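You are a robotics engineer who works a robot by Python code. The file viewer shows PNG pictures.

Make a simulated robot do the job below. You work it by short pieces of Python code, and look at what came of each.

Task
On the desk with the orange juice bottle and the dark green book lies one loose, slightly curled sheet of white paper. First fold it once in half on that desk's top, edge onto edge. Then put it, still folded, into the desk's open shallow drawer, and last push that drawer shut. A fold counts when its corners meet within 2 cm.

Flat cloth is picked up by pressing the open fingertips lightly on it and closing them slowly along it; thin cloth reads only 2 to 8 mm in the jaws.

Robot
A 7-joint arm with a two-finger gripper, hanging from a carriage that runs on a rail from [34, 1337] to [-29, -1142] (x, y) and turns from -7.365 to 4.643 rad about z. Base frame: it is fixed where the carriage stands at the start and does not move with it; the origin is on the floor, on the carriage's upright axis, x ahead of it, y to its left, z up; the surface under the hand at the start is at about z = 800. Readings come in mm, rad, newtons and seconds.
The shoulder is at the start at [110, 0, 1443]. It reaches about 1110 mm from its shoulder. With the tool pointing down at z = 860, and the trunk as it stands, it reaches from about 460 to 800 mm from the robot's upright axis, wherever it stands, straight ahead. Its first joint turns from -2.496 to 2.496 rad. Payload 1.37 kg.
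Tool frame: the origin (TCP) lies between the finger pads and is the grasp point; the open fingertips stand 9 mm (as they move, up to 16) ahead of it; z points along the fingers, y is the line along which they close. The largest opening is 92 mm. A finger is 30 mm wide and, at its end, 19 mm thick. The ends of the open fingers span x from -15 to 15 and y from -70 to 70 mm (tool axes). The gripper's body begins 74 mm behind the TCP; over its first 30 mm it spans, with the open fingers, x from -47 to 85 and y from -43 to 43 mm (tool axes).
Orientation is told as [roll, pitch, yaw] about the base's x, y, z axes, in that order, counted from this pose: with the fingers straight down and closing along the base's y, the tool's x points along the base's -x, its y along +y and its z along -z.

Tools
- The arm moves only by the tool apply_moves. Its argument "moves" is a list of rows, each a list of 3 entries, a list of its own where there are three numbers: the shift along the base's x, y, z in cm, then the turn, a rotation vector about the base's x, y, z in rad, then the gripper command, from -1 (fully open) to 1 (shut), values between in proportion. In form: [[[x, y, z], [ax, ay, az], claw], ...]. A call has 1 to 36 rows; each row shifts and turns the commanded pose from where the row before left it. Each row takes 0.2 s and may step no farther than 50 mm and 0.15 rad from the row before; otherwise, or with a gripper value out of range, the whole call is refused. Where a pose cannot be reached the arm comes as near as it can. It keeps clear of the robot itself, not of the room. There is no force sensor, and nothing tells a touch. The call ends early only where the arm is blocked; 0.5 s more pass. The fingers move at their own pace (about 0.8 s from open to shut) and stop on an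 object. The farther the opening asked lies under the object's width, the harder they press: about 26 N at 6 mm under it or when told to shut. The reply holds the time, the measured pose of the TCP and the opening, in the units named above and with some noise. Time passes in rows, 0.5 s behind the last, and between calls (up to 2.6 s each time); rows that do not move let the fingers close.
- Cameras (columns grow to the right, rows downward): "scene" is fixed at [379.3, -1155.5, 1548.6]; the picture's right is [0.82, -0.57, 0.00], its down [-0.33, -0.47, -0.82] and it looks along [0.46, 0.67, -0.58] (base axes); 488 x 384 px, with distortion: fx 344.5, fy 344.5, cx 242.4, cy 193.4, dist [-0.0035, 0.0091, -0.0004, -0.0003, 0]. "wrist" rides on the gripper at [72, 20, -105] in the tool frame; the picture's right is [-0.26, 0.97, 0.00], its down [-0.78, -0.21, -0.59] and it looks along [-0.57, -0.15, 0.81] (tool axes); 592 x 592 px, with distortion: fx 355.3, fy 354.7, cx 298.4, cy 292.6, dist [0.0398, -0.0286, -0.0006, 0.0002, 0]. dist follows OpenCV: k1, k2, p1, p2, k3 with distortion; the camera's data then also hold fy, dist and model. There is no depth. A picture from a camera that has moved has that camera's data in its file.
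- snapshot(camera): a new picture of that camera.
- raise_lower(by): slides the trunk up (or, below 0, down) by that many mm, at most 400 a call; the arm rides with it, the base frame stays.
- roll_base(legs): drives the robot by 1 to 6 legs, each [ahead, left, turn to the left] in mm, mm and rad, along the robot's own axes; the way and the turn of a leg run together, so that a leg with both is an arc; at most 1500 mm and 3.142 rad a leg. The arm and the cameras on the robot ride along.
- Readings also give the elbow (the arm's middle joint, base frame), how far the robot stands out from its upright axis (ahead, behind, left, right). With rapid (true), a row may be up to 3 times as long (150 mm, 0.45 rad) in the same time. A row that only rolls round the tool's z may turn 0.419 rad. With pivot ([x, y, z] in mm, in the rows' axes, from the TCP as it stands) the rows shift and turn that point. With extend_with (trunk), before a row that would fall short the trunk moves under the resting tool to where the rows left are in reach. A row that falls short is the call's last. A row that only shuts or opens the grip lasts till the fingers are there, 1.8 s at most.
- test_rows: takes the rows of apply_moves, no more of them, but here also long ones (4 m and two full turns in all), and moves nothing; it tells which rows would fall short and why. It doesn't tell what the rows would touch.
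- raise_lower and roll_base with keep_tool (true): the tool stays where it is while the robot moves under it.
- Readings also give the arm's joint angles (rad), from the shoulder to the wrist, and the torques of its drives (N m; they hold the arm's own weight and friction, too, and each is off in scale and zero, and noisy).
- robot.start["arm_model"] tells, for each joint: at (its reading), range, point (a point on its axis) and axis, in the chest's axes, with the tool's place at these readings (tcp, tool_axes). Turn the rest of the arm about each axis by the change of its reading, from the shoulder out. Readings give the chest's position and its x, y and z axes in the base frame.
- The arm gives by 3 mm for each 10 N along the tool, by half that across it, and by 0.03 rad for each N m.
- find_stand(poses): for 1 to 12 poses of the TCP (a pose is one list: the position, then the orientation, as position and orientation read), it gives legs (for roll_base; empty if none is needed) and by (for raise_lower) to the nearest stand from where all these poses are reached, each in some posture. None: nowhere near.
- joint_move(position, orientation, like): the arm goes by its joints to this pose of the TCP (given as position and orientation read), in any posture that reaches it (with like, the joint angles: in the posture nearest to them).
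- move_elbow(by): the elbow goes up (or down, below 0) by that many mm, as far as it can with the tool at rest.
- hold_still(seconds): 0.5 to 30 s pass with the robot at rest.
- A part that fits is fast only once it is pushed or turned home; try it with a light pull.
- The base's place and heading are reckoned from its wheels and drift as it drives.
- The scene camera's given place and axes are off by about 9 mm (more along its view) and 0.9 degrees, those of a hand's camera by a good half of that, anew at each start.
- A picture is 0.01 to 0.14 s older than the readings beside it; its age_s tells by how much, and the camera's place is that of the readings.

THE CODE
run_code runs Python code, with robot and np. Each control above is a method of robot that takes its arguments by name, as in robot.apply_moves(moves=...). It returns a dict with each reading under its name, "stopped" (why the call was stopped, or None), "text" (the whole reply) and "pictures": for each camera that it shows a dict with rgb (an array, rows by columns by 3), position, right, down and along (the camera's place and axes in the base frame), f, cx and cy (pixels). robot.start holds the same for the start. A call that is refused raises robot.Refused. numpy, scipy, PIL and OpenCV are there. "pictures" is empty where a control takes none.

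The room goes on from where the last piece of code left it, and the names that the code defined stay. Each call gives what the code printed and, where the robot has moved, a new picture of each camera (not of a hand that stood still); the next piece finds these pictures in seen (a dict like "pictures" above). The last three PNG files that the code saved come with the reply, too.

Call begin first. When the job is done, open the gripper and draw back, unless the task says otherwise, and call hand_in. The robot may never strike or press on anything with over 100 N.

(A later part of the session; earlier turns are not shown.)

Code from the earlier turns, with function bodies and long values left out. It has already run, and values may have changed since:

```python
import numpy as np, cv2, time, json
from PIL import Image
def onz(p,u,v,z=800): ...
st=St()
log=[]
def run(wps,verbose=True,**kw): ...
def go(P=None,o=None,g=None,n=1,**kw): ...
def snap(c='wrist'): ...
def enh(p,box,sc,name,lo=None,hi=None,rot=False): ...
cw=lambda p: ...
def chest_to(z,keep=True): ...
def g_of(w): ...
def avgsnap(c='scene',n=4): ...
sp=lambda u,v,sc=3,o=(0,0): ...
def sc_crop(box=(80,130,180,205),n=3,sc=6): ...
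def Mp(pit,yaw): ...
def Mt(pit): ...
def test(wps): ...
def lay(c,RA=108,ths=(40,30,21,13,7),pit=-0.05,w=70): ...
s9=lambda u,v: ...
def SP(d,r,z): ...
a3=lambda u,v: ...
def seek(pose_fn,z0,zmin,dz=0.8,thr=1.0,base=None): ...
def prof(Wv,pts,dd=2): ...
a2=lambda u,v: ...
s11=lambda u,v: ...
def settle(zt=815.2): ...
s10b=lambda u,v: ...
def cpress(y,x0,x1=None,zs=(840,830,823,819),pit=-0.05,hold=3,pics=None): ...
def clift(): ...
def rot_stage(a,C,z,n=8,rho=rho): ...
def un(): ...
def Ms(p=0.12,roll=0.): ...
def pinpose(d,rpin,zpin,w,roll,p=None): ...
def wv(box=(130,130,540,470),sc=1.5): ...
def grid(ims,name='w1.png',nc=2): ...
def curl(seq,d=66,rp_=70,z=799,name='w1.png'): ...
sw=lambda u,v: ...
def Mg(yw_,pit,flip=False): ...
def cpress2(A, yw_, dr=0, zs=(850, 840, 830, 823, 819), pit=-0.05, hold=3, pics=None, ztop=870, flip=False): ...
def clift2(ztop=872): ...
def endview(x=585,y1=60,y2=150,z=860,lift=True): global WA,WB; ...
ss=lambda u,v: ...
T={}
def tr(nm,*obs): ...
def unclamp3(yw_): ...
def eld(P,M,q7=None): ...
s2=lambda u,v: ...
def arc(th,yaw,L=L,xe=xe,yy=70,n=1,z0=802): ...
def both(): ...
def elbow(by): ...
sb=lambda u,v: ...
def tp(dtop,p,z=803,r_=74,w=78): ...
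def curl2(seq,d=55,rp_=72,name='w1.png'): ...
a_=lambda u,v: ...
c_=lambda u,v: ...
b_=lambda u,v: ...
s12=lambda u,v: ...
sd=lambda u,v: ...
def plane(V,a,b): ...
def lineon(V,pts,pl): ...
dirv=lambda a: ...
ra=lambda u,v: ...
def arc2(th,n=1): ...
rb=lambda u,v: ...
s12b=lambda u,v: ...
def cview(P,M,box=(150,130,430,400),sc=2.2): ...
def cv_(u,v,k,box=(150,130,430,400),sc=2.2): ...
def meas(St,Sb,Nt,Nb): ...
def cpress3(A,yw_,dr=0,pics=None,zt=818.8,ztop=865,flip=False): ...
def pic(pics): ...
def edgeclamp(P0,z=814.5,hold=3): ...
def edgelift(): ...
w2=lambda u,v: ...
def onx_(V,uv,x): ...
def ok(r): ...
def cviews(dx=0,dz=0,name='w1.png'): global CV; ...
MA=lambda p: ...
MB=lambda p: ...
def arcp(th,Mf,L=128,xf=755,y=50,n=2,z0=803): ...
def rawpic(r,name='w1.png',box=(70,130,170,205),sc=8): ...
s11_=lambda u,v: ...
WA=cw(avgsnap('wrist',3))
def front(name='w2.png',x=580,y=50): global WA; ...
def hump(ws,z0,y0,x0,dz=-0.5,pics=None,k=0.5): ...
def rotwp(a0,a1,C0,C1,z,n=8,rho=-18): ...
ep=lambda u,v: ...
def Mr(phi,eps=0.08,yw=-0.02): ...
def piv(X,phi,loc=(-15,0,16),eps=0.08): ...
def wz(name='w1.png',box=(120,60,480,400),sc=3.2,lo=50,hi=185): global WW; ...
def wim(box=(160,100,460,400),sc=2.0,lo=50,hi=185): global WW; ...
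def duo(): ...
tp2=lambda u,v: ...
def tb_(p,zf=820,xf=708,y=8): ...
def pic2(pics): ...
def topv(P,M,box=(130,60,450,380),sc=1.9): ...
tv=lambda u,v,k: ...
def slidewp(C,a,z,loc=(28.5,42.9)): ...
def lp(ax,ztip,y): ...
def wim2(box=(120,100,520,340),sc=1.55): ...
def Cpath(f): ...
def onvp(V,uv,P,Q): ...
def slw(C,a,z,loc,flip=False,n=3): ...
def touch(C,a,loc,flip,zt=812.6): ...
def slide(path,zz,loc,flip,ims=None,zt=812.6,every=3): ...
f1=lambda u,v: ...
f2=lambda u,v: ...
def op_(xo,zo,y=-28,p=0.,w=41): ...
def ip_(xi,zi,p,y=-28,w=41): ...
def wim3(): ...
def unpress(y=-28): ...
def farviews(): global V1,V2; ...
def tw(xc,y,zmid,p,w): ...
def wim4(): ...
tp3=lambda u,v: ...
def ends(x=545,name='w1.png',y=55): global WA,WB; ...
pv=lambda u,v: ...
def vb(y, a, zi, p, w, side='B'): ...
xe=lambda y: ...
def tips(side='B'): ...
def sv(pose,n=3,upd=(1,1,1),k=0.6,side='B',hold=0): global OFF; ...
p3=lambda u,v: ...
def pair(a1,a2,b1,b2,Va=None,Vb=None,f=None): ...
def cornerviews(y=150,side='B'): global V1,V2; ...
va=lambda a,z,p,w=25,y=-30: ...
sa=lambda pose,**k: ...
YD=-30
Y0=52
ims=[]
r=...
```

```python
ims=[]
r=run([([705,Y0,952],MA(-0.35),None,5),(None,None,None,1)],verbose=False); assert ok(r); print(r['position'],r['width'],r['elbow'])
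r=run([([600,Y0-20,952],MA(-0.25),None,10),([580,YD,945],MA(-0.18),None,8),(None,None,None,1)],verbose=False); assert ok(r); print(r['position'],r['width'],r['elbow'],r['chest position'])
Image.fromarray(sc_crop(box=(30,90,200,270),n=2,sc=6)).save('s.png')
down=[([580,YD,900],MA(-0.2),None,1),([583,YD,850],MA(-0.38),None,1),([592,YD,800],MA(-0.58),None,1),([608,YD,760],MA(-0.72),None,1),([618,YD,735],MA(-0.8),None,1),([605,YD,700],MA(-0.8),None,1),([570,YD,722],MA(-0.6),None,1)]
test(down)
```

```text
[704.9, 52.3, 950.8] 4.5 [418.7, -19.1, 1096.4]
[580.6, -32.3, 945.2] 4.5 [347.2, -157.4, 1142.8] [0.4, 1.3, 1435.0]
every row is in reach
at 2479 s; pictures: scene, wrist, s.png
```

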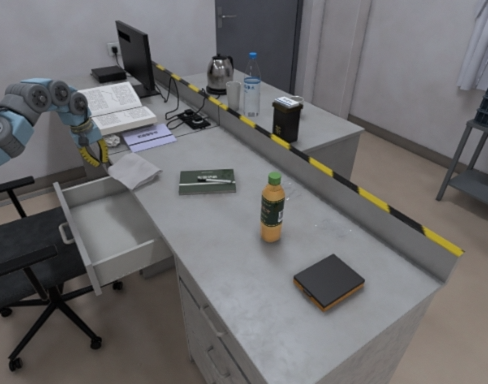

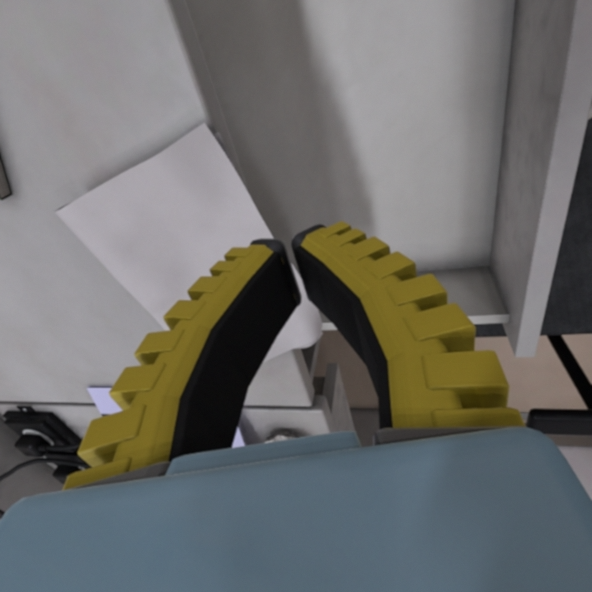

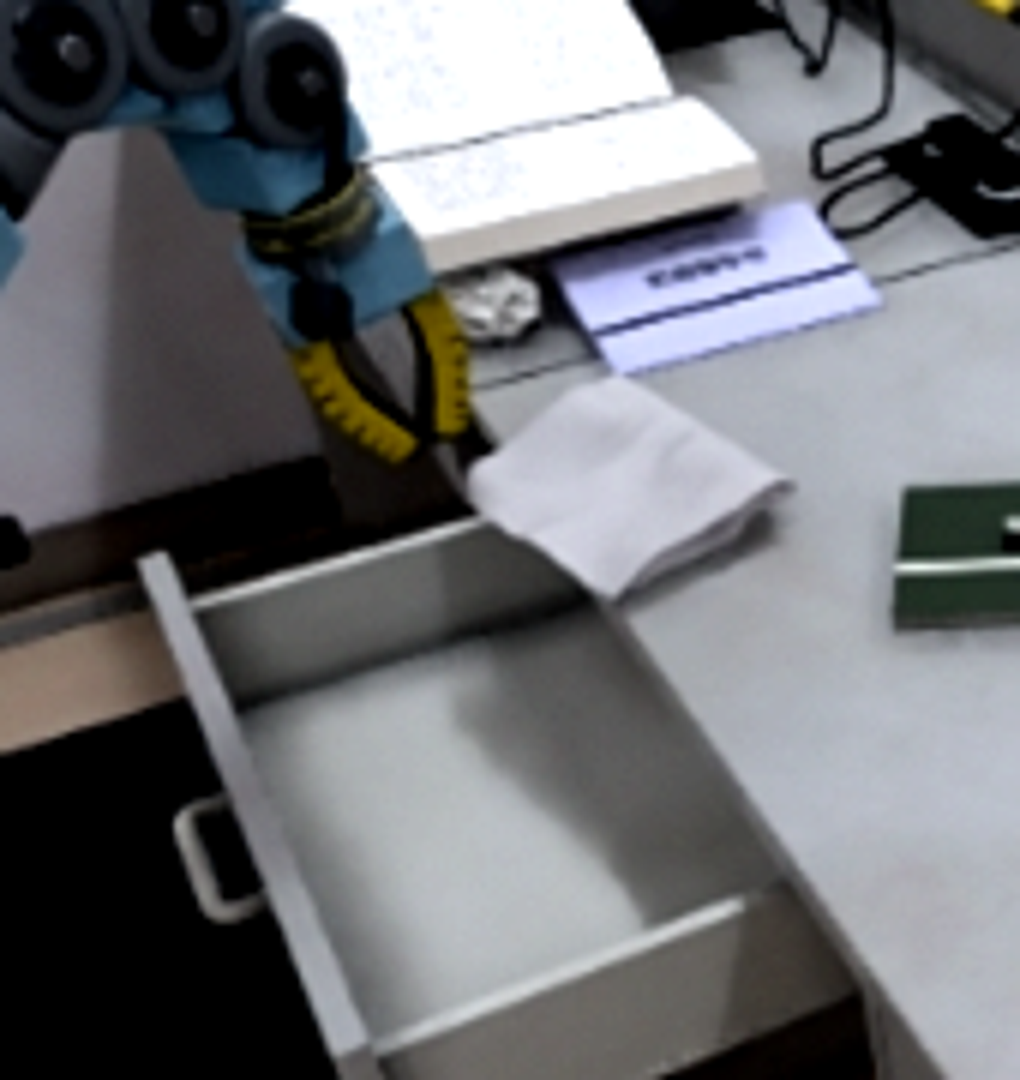

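```python
prev=None
for l in log:
    if l['width']<8:
        key=(round(l['width'],1),bool(l['stopped']))
        if key!=prev: print(l['time'],l['width'],np.round(l['position']),np.round(l['orientation'],2),(l['stopped'] or '')[:40] if isinstance(l['stopped'],str) else l['stopped'])
        prev=key
    else: prev=None
r=run([(None,None,-1,4)],verbose=False)
r=go([600,20,930],Mp(-0.35,0),n=14,verbose=False); assert ok(r); print(r['elbow'],r['joint angles'])
```

```text
43.7 0.0 [740.  51. 902.] [ 0.  -0.5 -0. ] None
123.9 0.0 [781. 110. 959.] [ 0.   -0.    1.57] None
179.4 0.1 [780.  38. 882.] [0.   0.   1.57] None
262.8 6.0 [786.  85. 847.] [ 0.   -0.    1.52] None
310.5 7.7 [627.  72. 835.] [-1.1  -0.02  1.56] None
329.5 5.4 [720.  79. 814.] [-0.    0.    1.58] None
331.0 5.2 [719.  79. 821.] [-0.    0.    1.58] None
349.1 3.4 [729.  47. 823.] [0.  0.  1.6] None
352.1 3.6 [730.  49. 814.] [0.   0.   1.61] None
361.4 3.2 [740. -14. 814.] [0.   0.01 1.65] None
364.2 2.8 [720. -13. 877.] [0.   0.01 1.65] None
368.5 2.5 [ 698. -100.  888.] [-0.    0.    1.56] None
373.6 3.6 [736.  18. 814.] [0.   0.   1.65] None
375.9 2.9 [716.  19. 880.] [0.   0.   1.65] None
381.8 0.0 [733. 107. 813.] [-0.    0.01  1.62] None
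384.8 3.6 [710. 108. 879.] [-0.    0.01  1.62] None
407.1 3.2 [701. -99. 888.] [0.   0.   1.56] None
412.0 3.5 [732.  76. 814.] [-0.    0.    1.66] None
426.6 2.6 [738.  16. 813.] [0.   0.   1.66] None
428.6 2.5 [737.  16. 868.] [-0.    0.    1.66] None
433.0 3.1 [740. -11. 814.] [0.   0.   1.66] None
434.9 2.4 [740. -12. 869.] [-0.    0.    1.66] None
628.9 5.3 [636.  71. 814.] [-1.25 -0.02  1.56] None
634.4 4.4 [644.  72. 860.] [-1.25 -0.02  1.56] None
1164.5 5.7 [636.  70. 814.] [-1.25 -0.04  1.56] None
1166.3 4.1 [636.  70. 814.] [-1.25 -0.04  1.56] None
1463.7 6.0 [638.  44. 806.] [-1.3  -0.03  1.57] None
1465.2 1.5 [638.  43. 803.] [-1.31 -0.03  1.57] stopped in row 4: the arm was blocked; t
1468.2 3.0 [638.  43. 802.] [-1.31 -0.03  1.57] stopped in row 1: the arm was blocked; t
1478.3 4.7 [647.  45. 798.] [-1.34 -0.04  1.57] stopped in row 1: the arm was blocked; t
1640.9 0.1 [627.  50. 811.] [-1.3   0.01  1.6 ] None
1653.0 4.1 [624.  51. 812.] [-1.3   0.01  1.6 ] None
1655.2 4.1 [632.  49. 849.] [-1.21  0.    1.6 ] stopped in row 9: the arm was blocked; t
1713.4 6.1 [647.  52. 826.] [-1.38  0.    1.6 ] None
1715.5 4.9 [647.  52. 826.] [-1.38  0.    1.6 ] None
2459.8 6.5 [630.  49. 808.] [-1.31  0.    1.58] None
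2461.9 5.3 [631.  49. 808.] [-1.31  0.    1.58] None
2465.8 5.4 [631.  51. 808.] [-1.31 -0.    1.58] None
2468.8 4.5 [641.  51. 852.] [-1.17 -0.    1.58] None
[340.2, -123.9, 1121.4] [-0.164, 0.054, 0.501, 0.555, 0.939, -0.59, 0.682]
at 2484 s; pictures: scene, wrist
```

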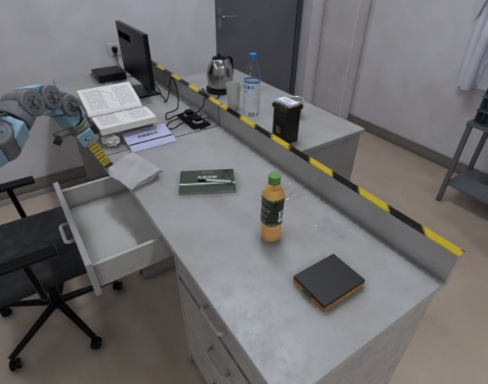

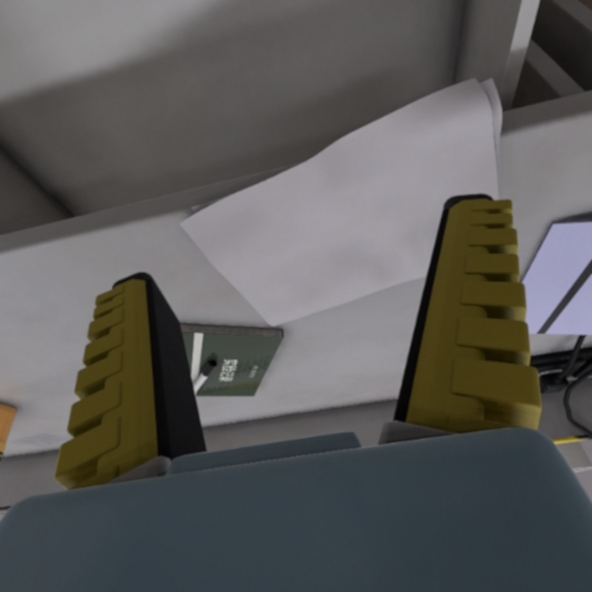

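```python
r=go([640,20,960],Mp(-0.35,0),n=4,verbose=False); assert ok(r)
ims=[]
for w in (4,3,2.2,1.4,0.6,0):
    r=run([(None,None,g_of(9),3)],verbose=False)
    r=run([(None,None,g_of(w),4),(None,None,None,6)],verbose=False); assert ok(r)
    w1=r['width']; r=run([(None,None,None,3)],verbose=False)
    print(w,w1,r['width']); ims.append(wim((230,200,360,330),3.1,10,160))
grid(ims,nc=3)
r=run([(None,None,-1,4)],verbose=False)
```

```text
4 6.2 6.2
3 4.5 4.5
2.2 3.6 3.6
1.4 0.0 0.0
0.6 0.0 0.0
0 0.0 0.0
at 2520 s; pictures: scene, wrist, w1.png
```

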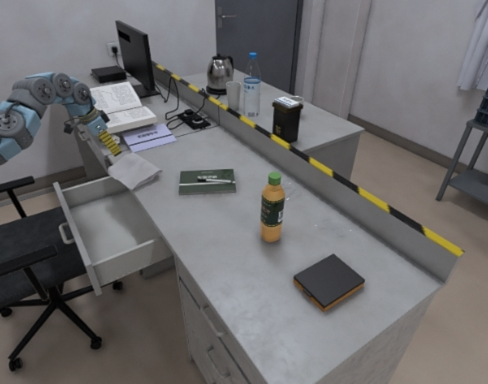

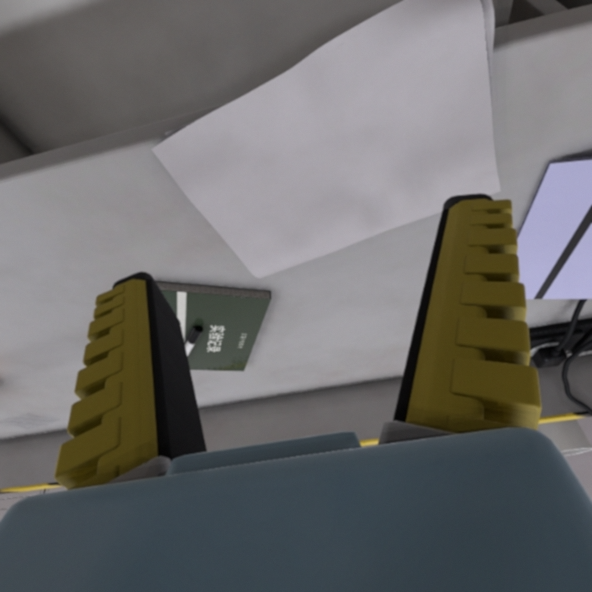

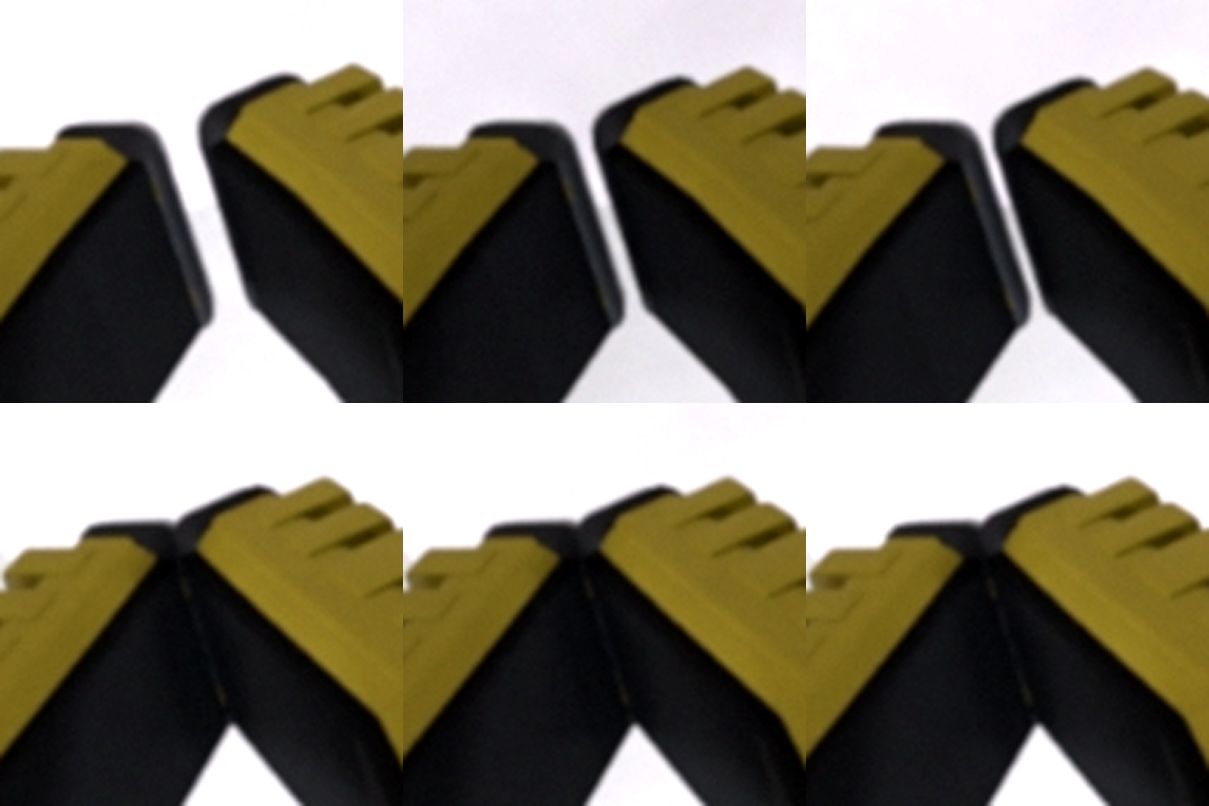

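```python
r=go([610,40,960],Mp(-0.35,0.1),n=4,verbose=False); assert ok(r)
V1=cw(avgsnap('wrist',3)); enh(V1,(100,0,592,360),2.4,'w1.png',60,190)
r=go([590,50,890],Mp(-0.6,0.1),n=6,verbose=False); assert ok(r)
V2=cw(avgsnap('wrist',3)); enh(V2,(100,60,592,420),2.4,'w2.png',60,190)
```

```text
at 2523 s; pictures: scene, wrist, w1.png, w2.png
```

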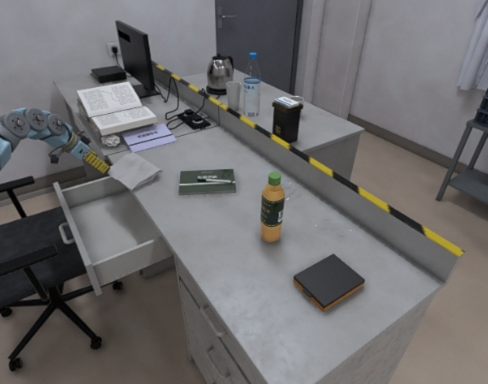

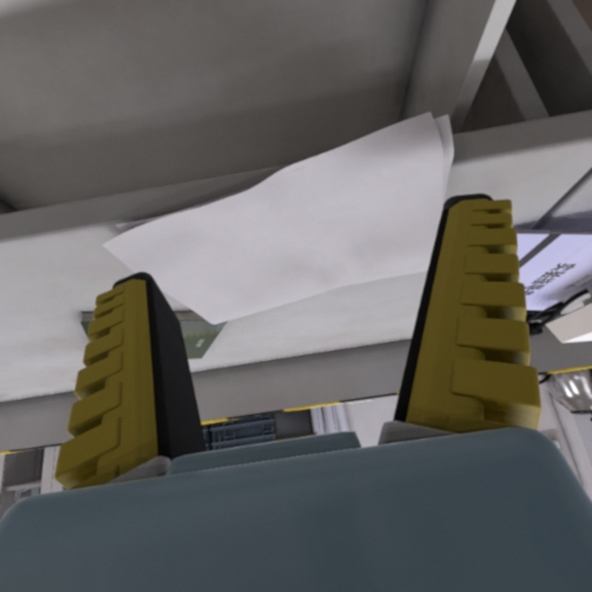

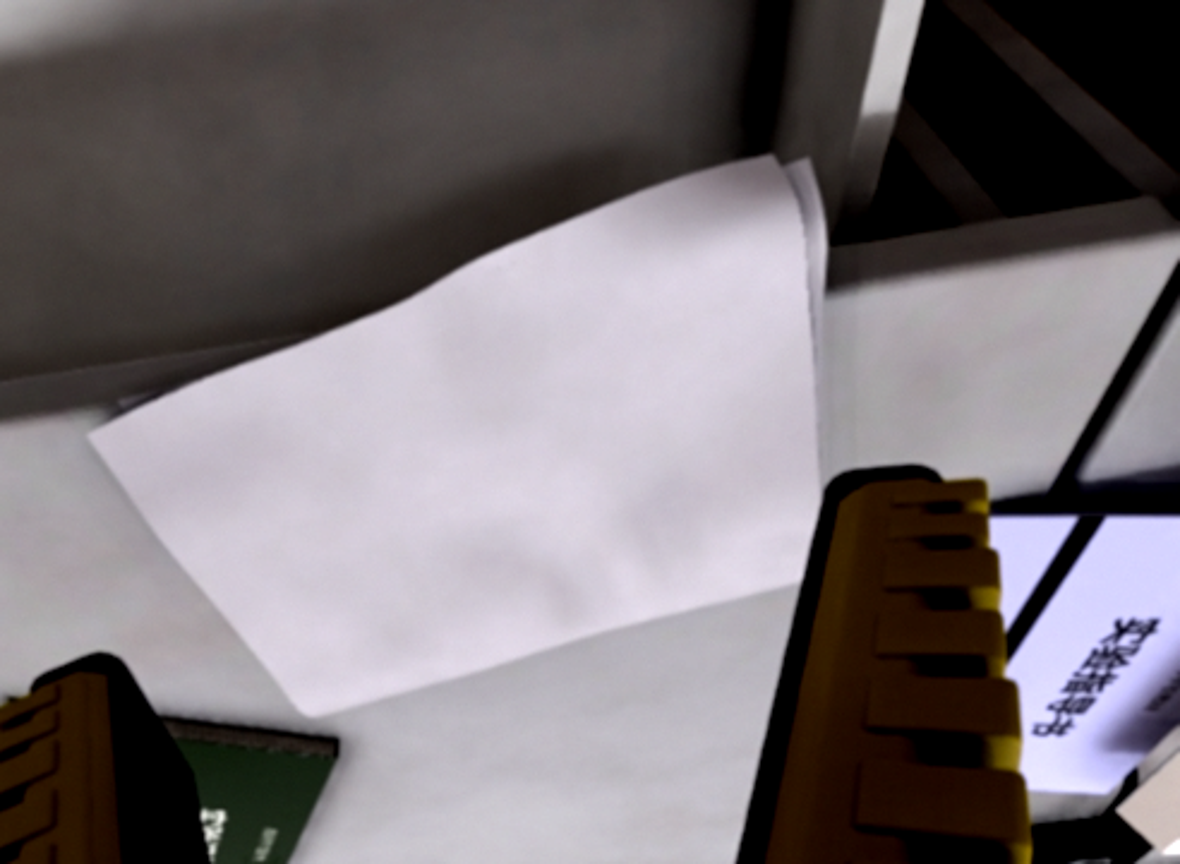

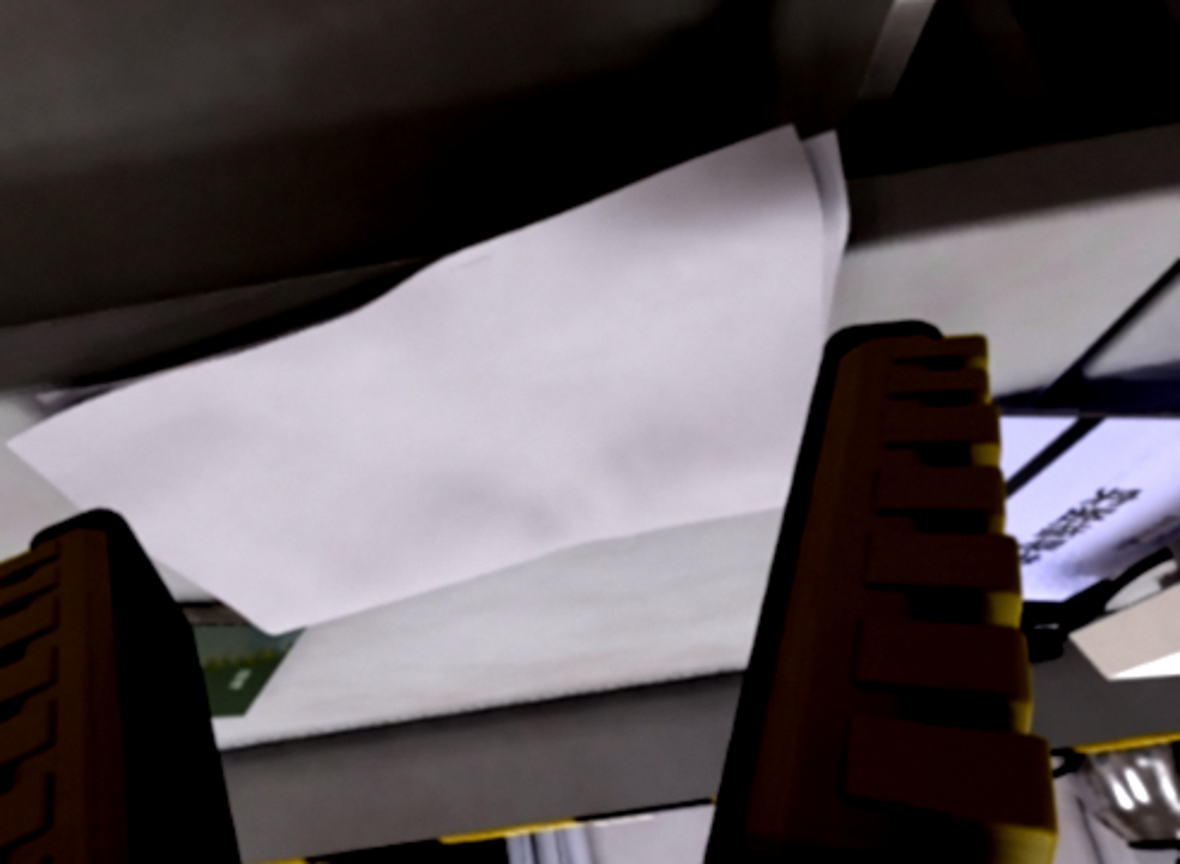

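```python
q1=lambda u,v: sp(u,v,2.4,(100,0)); q2=lambda u,v: sp(u,v,2.4,(100,60))
for nm,a,b in [('Bn',(87,436),(6,445)),('An',(118,401),(37,395)),('Bf',(773,154),(794,124)),('Af',(808,159),(835,131)),('fn',(310,716),(273,634))]:
    tr(nm,(V1,*q1(*a)),(V2,*q2(*b)))
print(onz(V1,*q1(87,436),818),onz(V1,*q1(773,154),790),onz(V1,*q1(420,290),808))
print(np.linalg.norm(T['Bn']-T['An']),np.linalg.norm(T['Bf']-T['Af']))
```

```text
Bn [657.  -70.5 812.3] [0.6, 0.6]
An [655.8 -62.  799.7] [0.8, 0.8]
Bf [626.5 133.  789.3] [0.4, 0.4]
Af [628.2 141.7 792. ] [0.4, 0.4]
fn [783.  -43.2 836.2] [0.8, 0.8]
[652.817 -67.996 818.   ] [626.207 132.408 790.   ] [633.909  34.571 808.   ]
15.274145310862648 9.213680109380677
at 2523 s; pictures: none, as the robot has not moved
```

```python
r=go([650,46,890],Mp(-0.3,0.15),n=6,verbose=False); assert ok(r)
r=go([700,46,885],Mp(-0.05,0.19),n=5,verbose=False); assert ok(r)
chest_to(1400); print(log[-1]['elbow'])
a0=np.pi/2+0.19; C0=np.array([703.,46]); loc=(0,0)
path=[(C0+np.array([-14,2])*t,a0-0.215*t) for t in np.linspace(0,1,5)[1:]]
assert test([slw(C0,a0,813,loc,False)]+[slw(C,a,812.6,loc,False) for C,a in path])
zz=touch(C0,a0,loc,False,zt=813.0)
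zz=slide(path,zz,loc,False,zt=813.0)
r=edgelift(); assert ok(r)
r=go([640,50,910],Mp(-0.3,0),n=5,verbose=False); assert ok(r)
chest_to(1435)
cviews(-45,0); front(x=540)
```

```text
t 2527.6 pos [701.2, 44.1, 882.9] ori [-0.003, -0.057, 0.193] w 91.7 stop None
  q [-0.635, 0.202, 0.499, 0.293, 0.822, -0.625, 0.087] tau [-1.1, 21.0, 10.69, 5.24, -0.29, 0.24, -0.2] elbow [470.1, -21.0, 1122.7] trunk [-315.0, 266.0]
[466.1, -13.2, 1133.8]
every row is in reach
touch [707.2, 45.5, 812.8] 18.74
0 [700.2, 46.2, 812.2] 20.13 | 1 [696.5, 47.4, 812.5] 19.17 | 2 [693.6, 47.6, 814.6] 21.41 | 3 [688.8, 45.4, 813.4] 20.47 | t 2542.7 pos [639.4, 49.2, 909.3] ori [-0.003, -0.309, 0.004] w 91.7 stop None
  q [-0.415, 0.077, 0.517, 0.469, 0.92, -0.569, 0.642] tau [0.02, 16.72, 7.03, 3.72, -0.38, 0.36, -0.18] elbow [382.2, -86.8, 1122.7] trunk [-354.0, 227.0]
at 2552 s; pictures: scene, wrist, w1.png, w2.png
```

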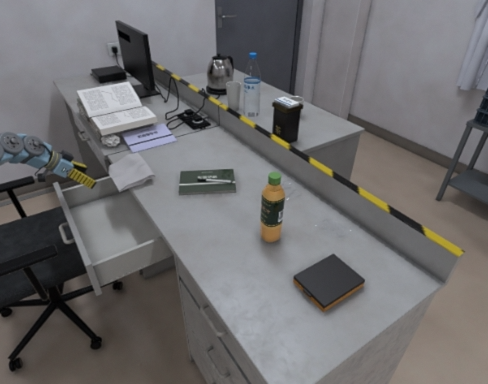

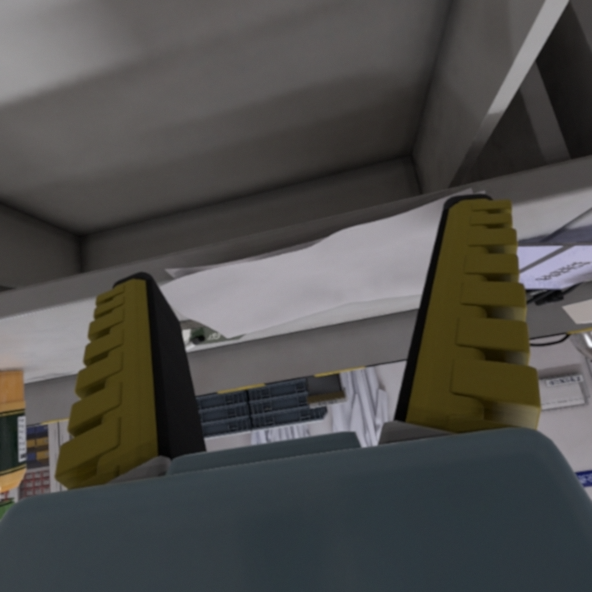

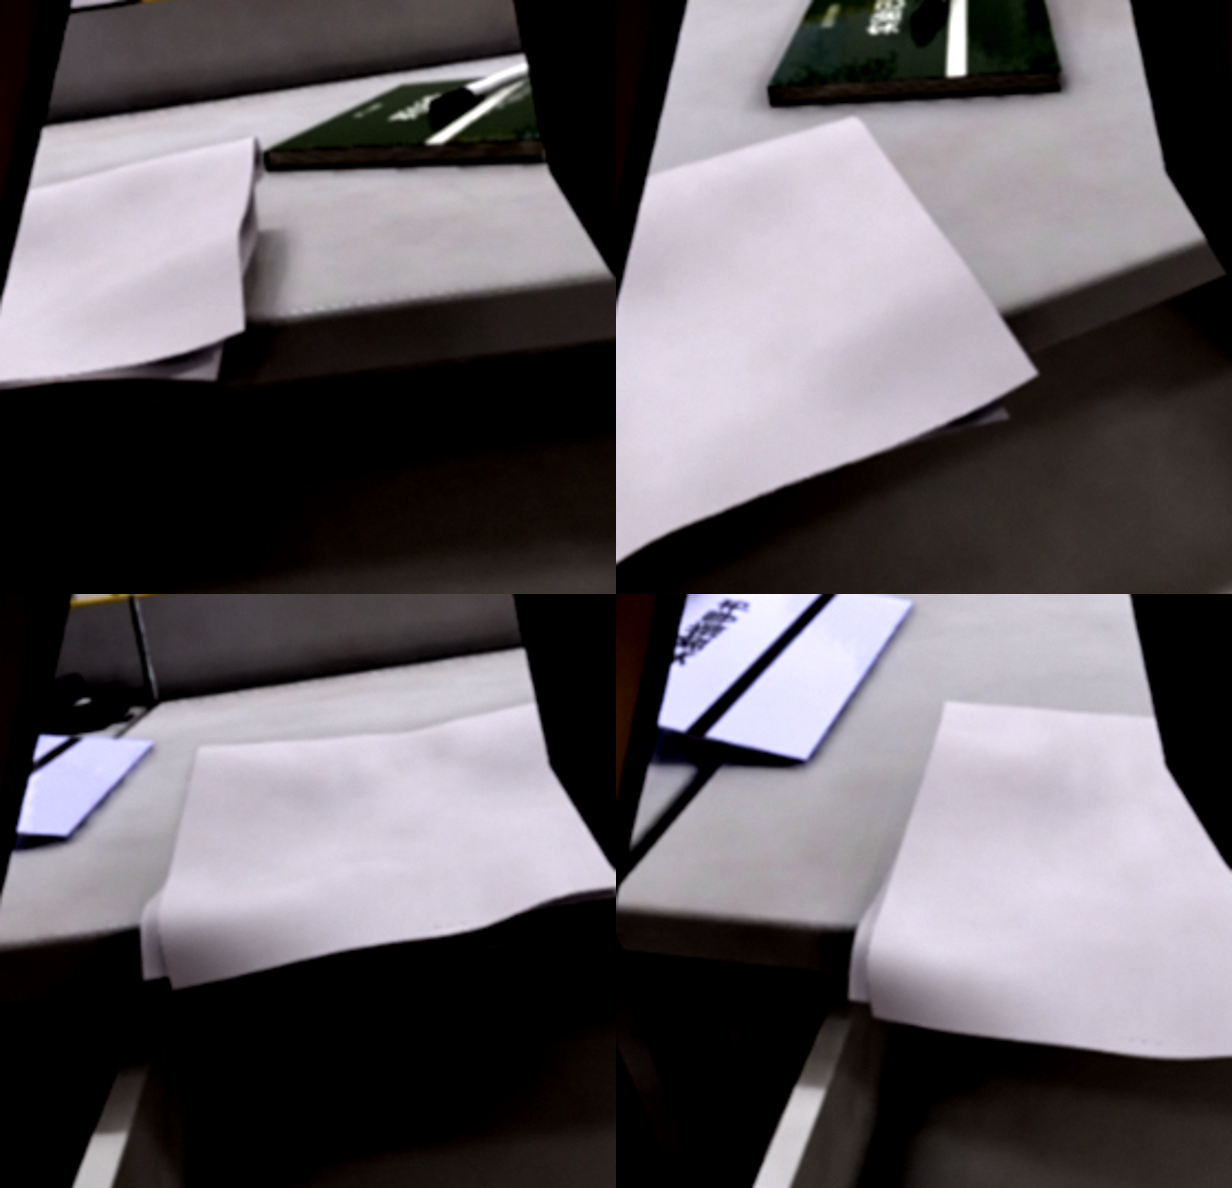

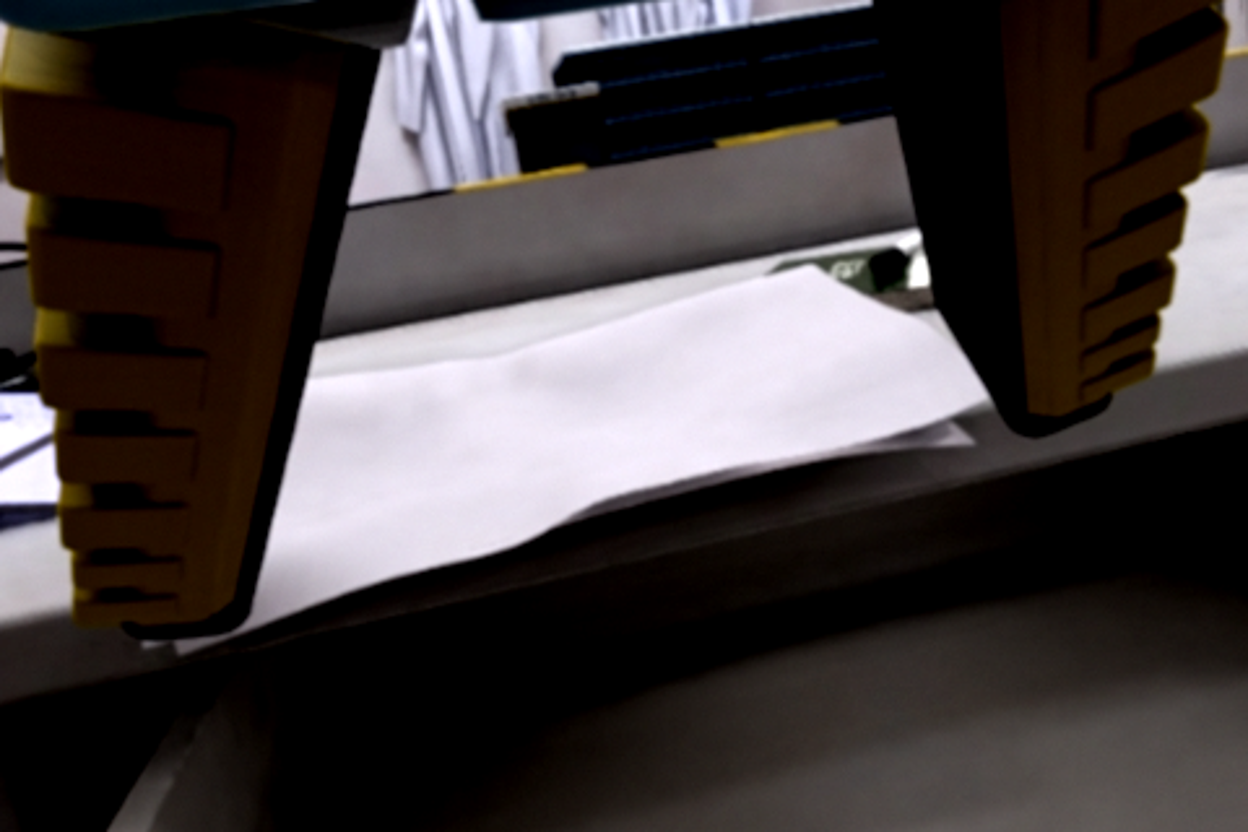

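```python
meas([(245,329),(1039,375)],[(217,379),(1010,418)],[(173,989),(873,1017)],[(143,979),(849,998)])
print([onx_(WA,w2(*p),617) for p in [(380,585),(510,545),(600,503),(700,475),(830,452)]])
```

```text
St [613.9 -53.7 815. ] [0.4, 0.4]
Sb [614.4 -44.8 803. ] [0.2, 0.2]
Nt [637.2 150.3 787.2] [0.2, 0.2]
Nb [642.  159.  789.2] [0.1, 0.1]
S [-0.5 -8.9 12. ] 15.0
N [-4.8 -8.7 -2. ] 10.2
[array([617.,  99., 801.]), array([617.,  70., 803.]), array([617.,  48., 808.]), array([617.,  23., 809.]), array([617.,  -9., 808.])]
at 2552 s; pictures: none, as the robot has not moved
```

```python
Y0=50; YW=-0.04
r=go([555,Y0,900],Mp(-0.8,0),n=4,verbose=False); assert ok(r)
r=go([555,Y0,890],MA(-1.0),g=g_of(50),n=14,verbose=False); assert ok(r)
r=go([565,Y0,870],MA(-1.3),n=5,verbose=False); assert ok(r); print(r['elbow'],r['chest position'])
r=go([575,Y0+2,824],n=5,verbose=False); assert ok(r)
r=go([605,Y0+1,816],n=5,verbose=False); assert ok(r)
r=go([630,Y0,810.5],n=5,verbose=False); assert ok(r); print(r['position'],r['elbow'],r['width'])
r=run([(None,None,g_of(25),3),(None,None,None,1)],verbose=False); assert ok(r)
r=go(st.p+[636.5,Y0,809]-np.array(r['position']),n=3,verbose=False); assert ok(r); print(r['position'],r['width'])
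ims=[wim((150,120,450,360),2)]
for w in (14,7):
    r=run([(None,None,g_of(w),3),(None,None,None,1)],verbose=False); assert ok(r); print(w,r['width'],r['position']); 
ims.append(wim((150,120,450,360),2))
r=run([(None,None,g_of(2.2),4),(None,None,None,4)],verbose=False); print(ok(r),r['width'],r['position'],r['joint torques'][1:4])
if not ok(r): run([(None,None,g_of(20),4)],verbose=False)
ims.append(wim((150,120,450,360),2)); grid(ims)
```

```text
[179.7, -114.2, 990.5] [-0.4, -0.6, 1436.7]
[630.0, 49.4, 809.9] [221.3, -73.1, 964.4] 50.9
[638.0, 49.5, 809.3] 26.3
14 15.3 [637.5, 49.6, 809.3]
7 7.8 [637.8, 49.5, 808.8]
True 3.4 [638.1, 49.5, 809.0] [8.13, 8.5, 7.43]
at 2568 s; pictures: scene, wrist, w1.png
```

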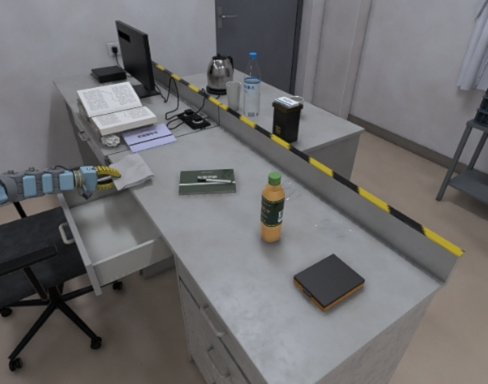

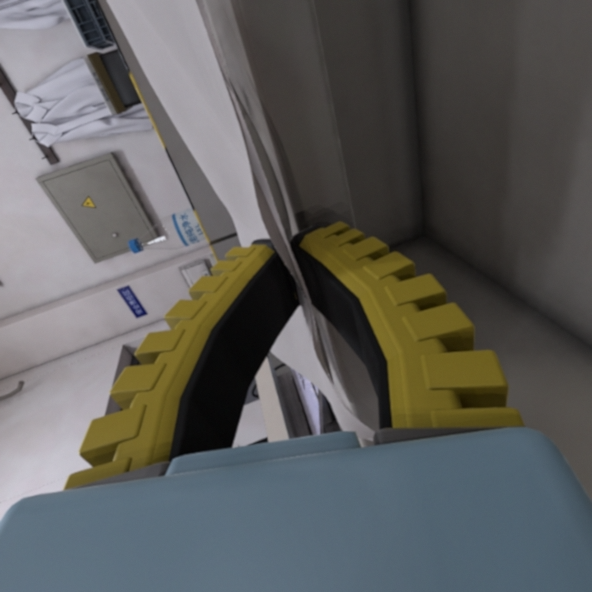

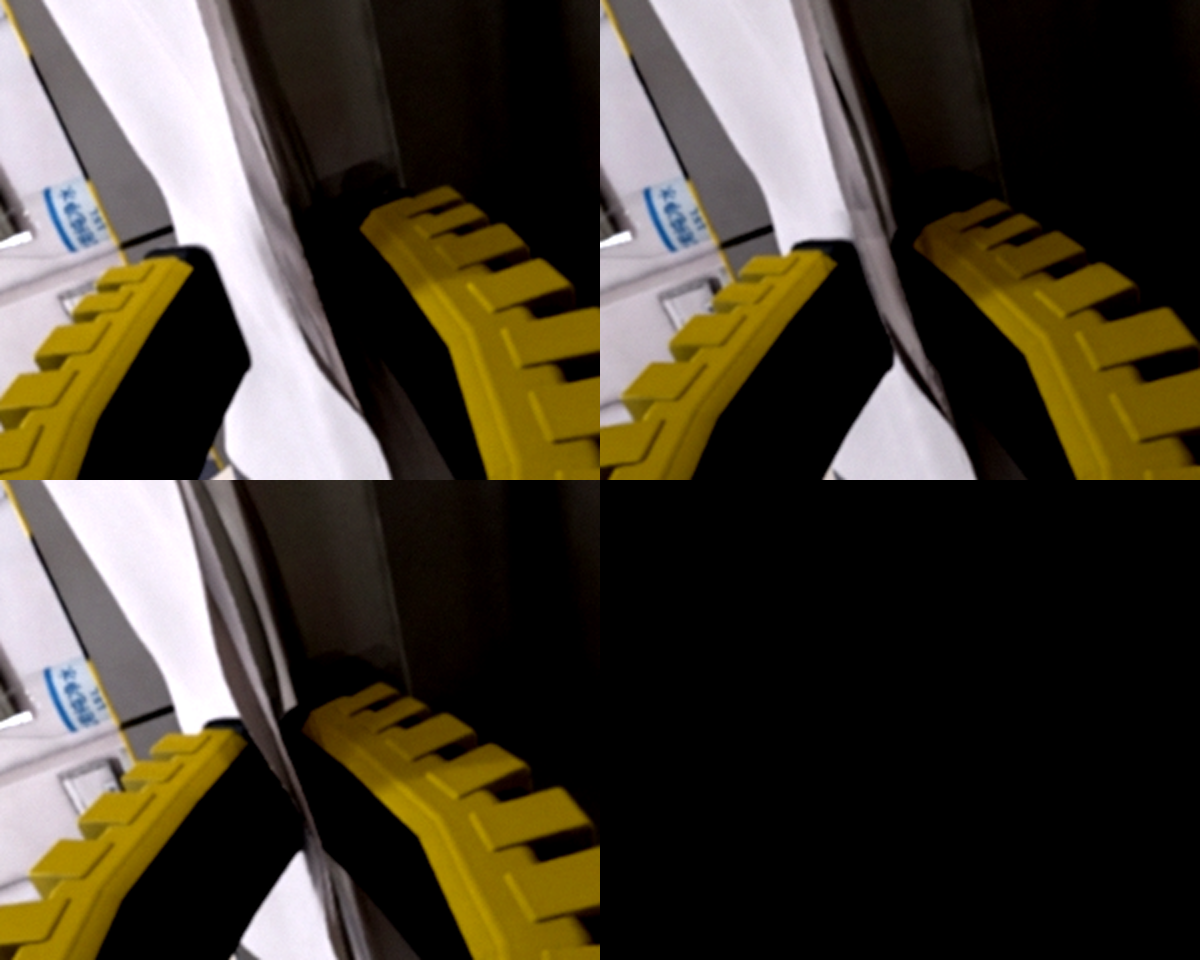

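```python
ims=[]
r=run([([645,Y0,825],MA(-1.28),None,4),([650,Y0,850],MA(-1.2),None,5)],verbose=False); assert ok(r); print(r['position'],r['width']); pic2(ims)
r=run([([662,Y0,885],MA(-1.05),None,6),([672,Y0,915],MA(-0.92),None,6)],verbose=False); assert ok(r); print(r['position'],r['width']); pic2(ims)
r=run([(None,None,None,25)],verbose=False); print(r['position'],r['width']); pic2(ims)
grid(ims,nc=1)
```

```text
[651.5, 50.9, 851.0] 3.4
[675.1, 49.3, 914.8] 3.4
[674.8, 49.5, 914.4] 3.4
at 2579 s; pictures: scene, wrist, w1.png
```

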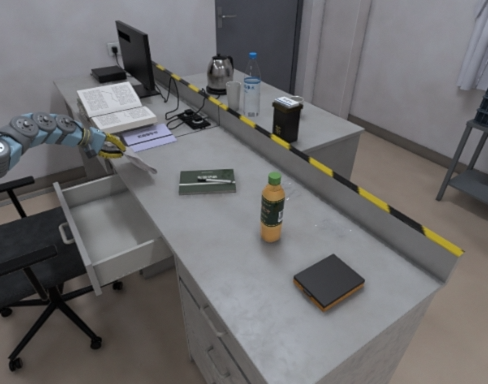

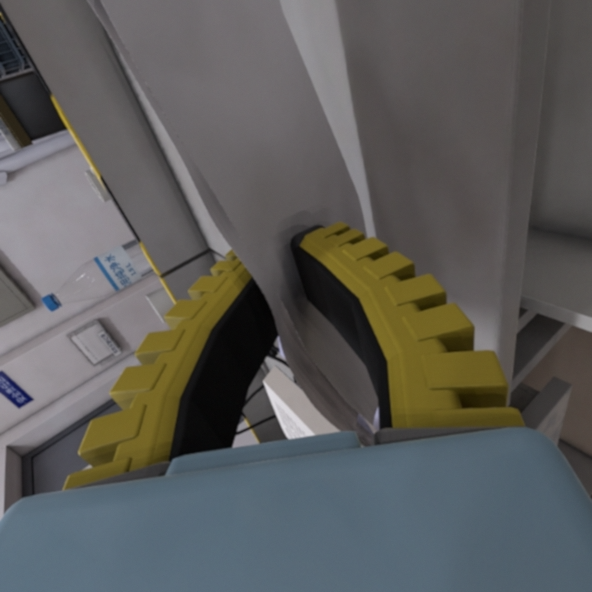

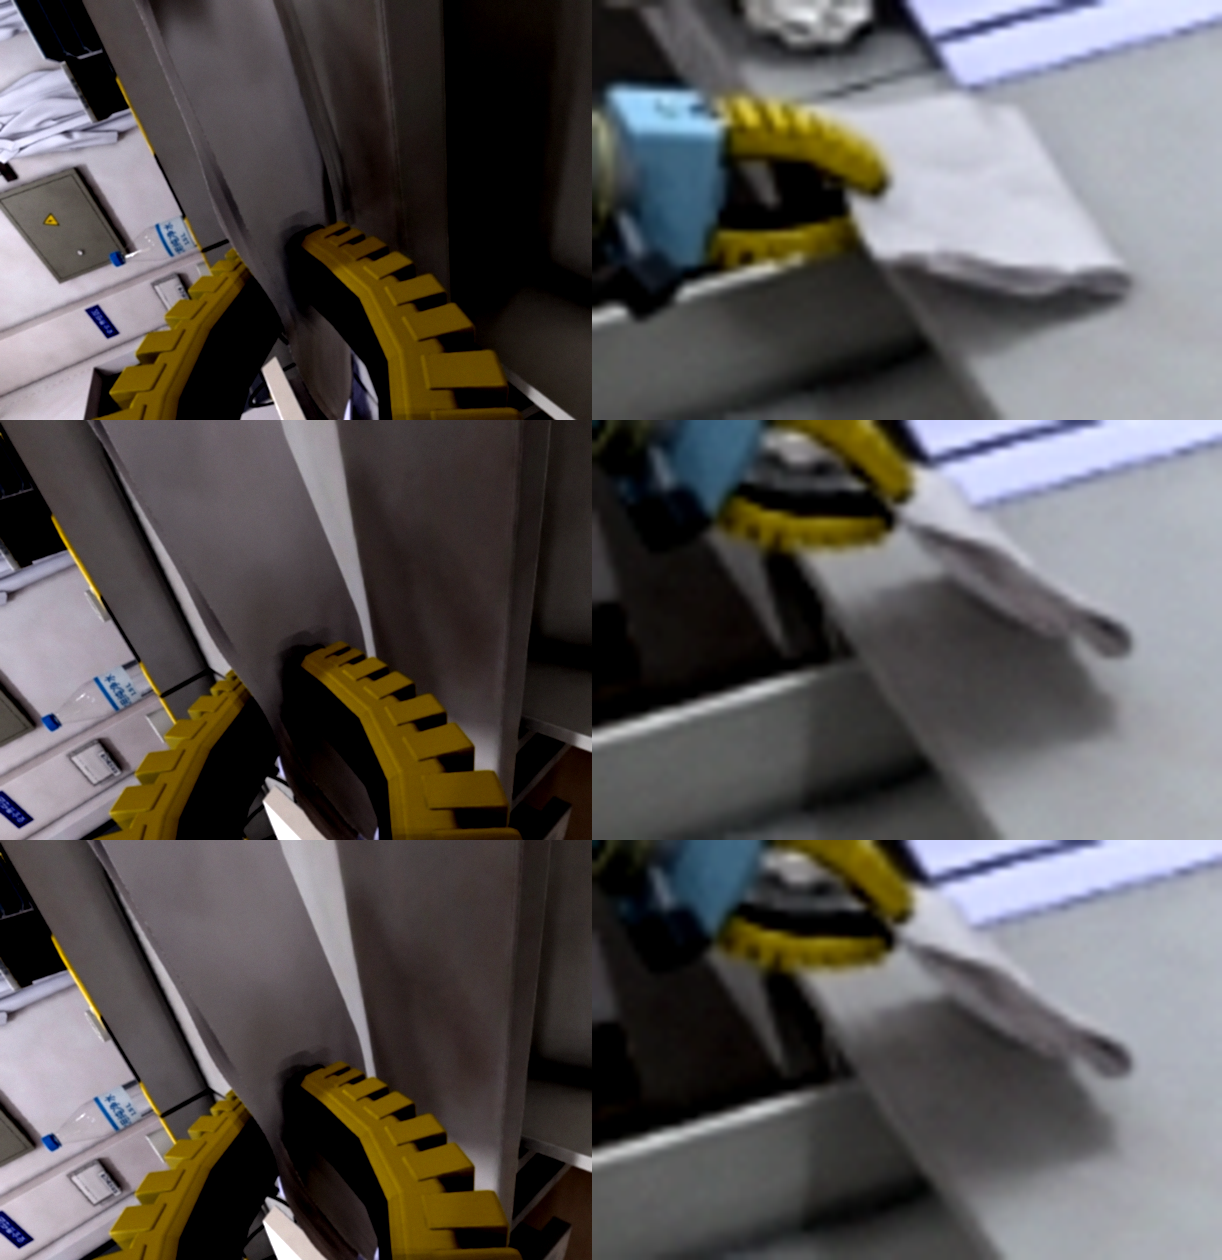

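```python
YW=-0.03; ims=[]; bx5=(50,130,190,250)
def pic3(pics):
    W=snap('wrist'); im=np.clip((W['rgb'][0:480,0:592].astype(float)-40)/145,0,1)*255
    pics.append(np.hstack([im.astype(np.uint8),sc_crop(box=bx5,n=2,sc=4)]))
w1_=[([600,20,915],MA(-0.92),None,9),([528,YD,912],MA(-0.92),None,10)]
w2_=[([528,YD,835],MA(-0.92),None,9)]
w3_=[([560,YD,792],MA(-0.9),None,6),([600,YD,757],MA(-0.86),None,6)]
w4_=[([630,YD,732],MA(-0.8),None,6),([622,YD,702],MA(-0.75),None,6)]
assert test(w1_+w2_+w3_+w4_)
r=run(w1_,verbose=False); assert ok(r); print(r['position'],r['width'],r['elbow'],r['chest position']); pic3(ims)
r=run(w2_,verbose=False); assert ok(r); print(r['position'],r['width'],r['elbow'],r['chest position']); pic3(ims)
grid(ims,nc=1)
```

```text
every row is in reach
[529.1, -28.9, 910.8] 3.4 [137.0, -145.3, 1060.9] [-0.5, -0.7, 1437.1]
[530.4, -30.3, 835.1] 3.4 [128.6, -133.0, 1011.7] [-0.4, -0.7, 1437.1]
at 2586 s; pictures: scene, wrist, w1.png
```

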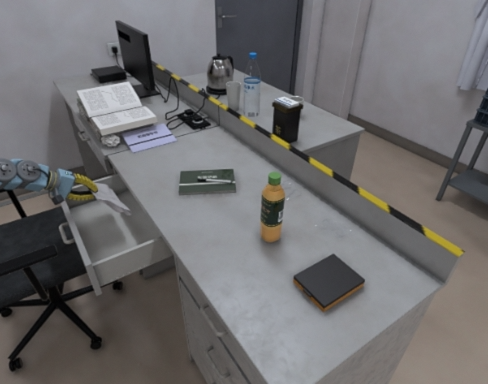

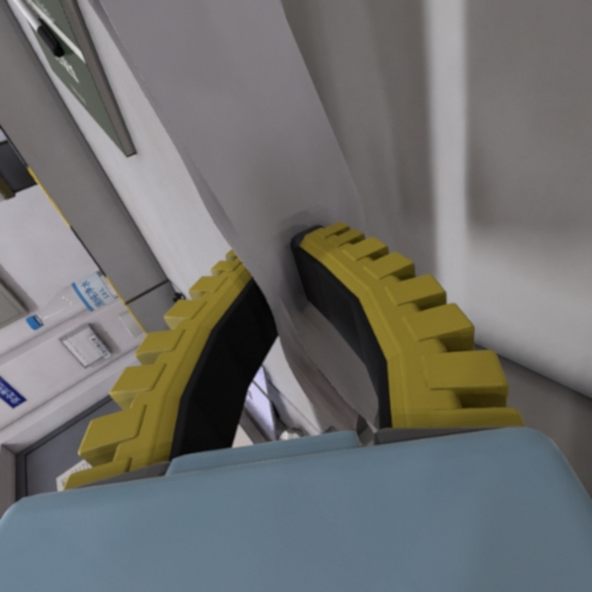

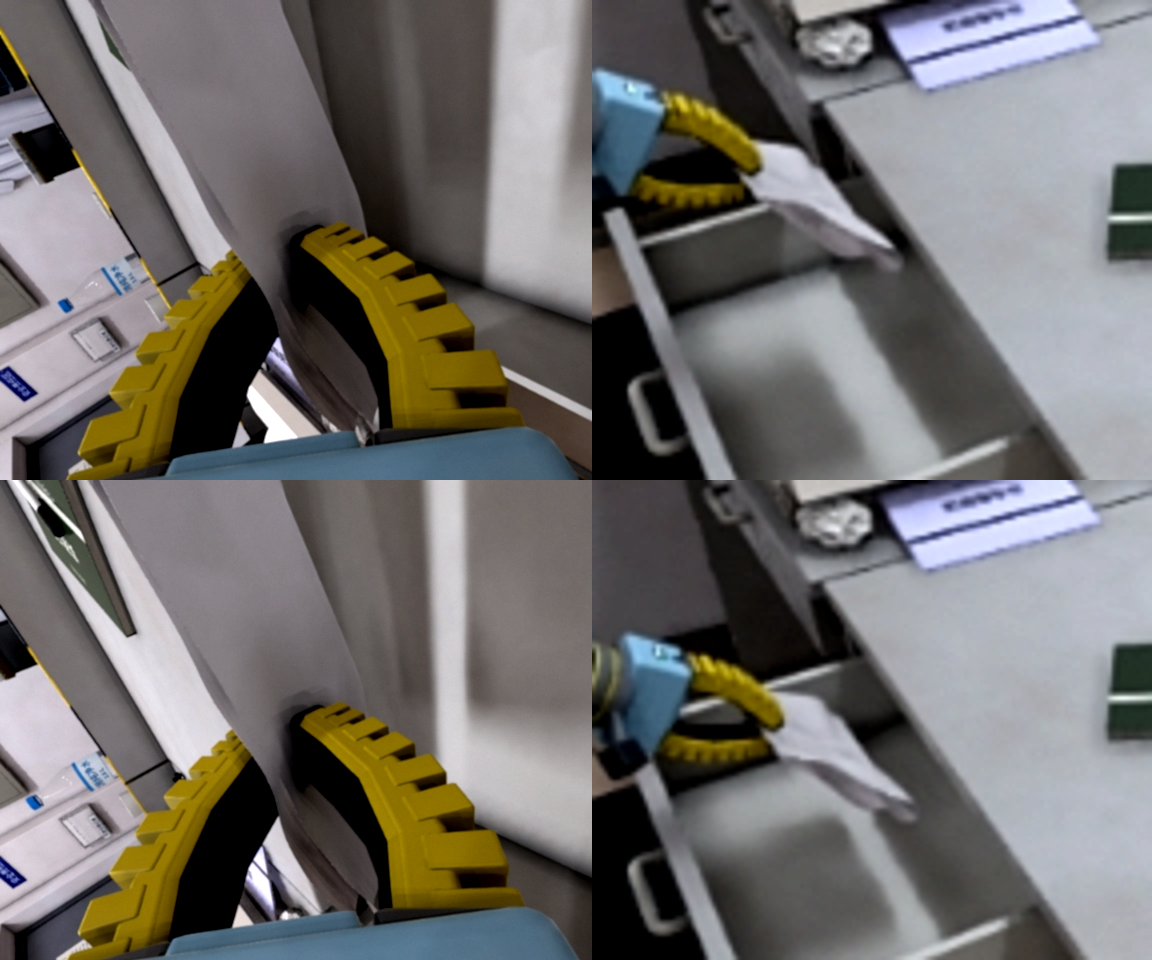

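```python
ims=[]; bx5=(50,150,190,270)
r=run([([548,YD,800],MA(-0.9),None,5),([585,YD,762],MA(-0.86),None,6)],verbose=False); assert ok(r); print(r['position'],r['width'],r['elbow'],r['joint torques']); pic3(ims)
r=run([([615,YD,735],MA(-0.8),None,6)],verbose=False); assert ok(r); print(r['position'],r['width'],r['elbow'],r['joint torques']); pic3(ims)
grid(ims,nc=1)
```

```text
[587.2, -29.2, 762.8] 3.4 [194.5, -115.8, 985.4] [-0.94, 8.52, 4.99, 5.3, -0.75, 1.06, -0.26]
[617.8, -30.8, 735.2] 3.4 [233.8, -103.7, 980.2] [0.05, 8.03, 8.16, 6.27, -0.49, 0.88, -0.26]
at 2590 s; pictures: scene, wrist, w1.png
```

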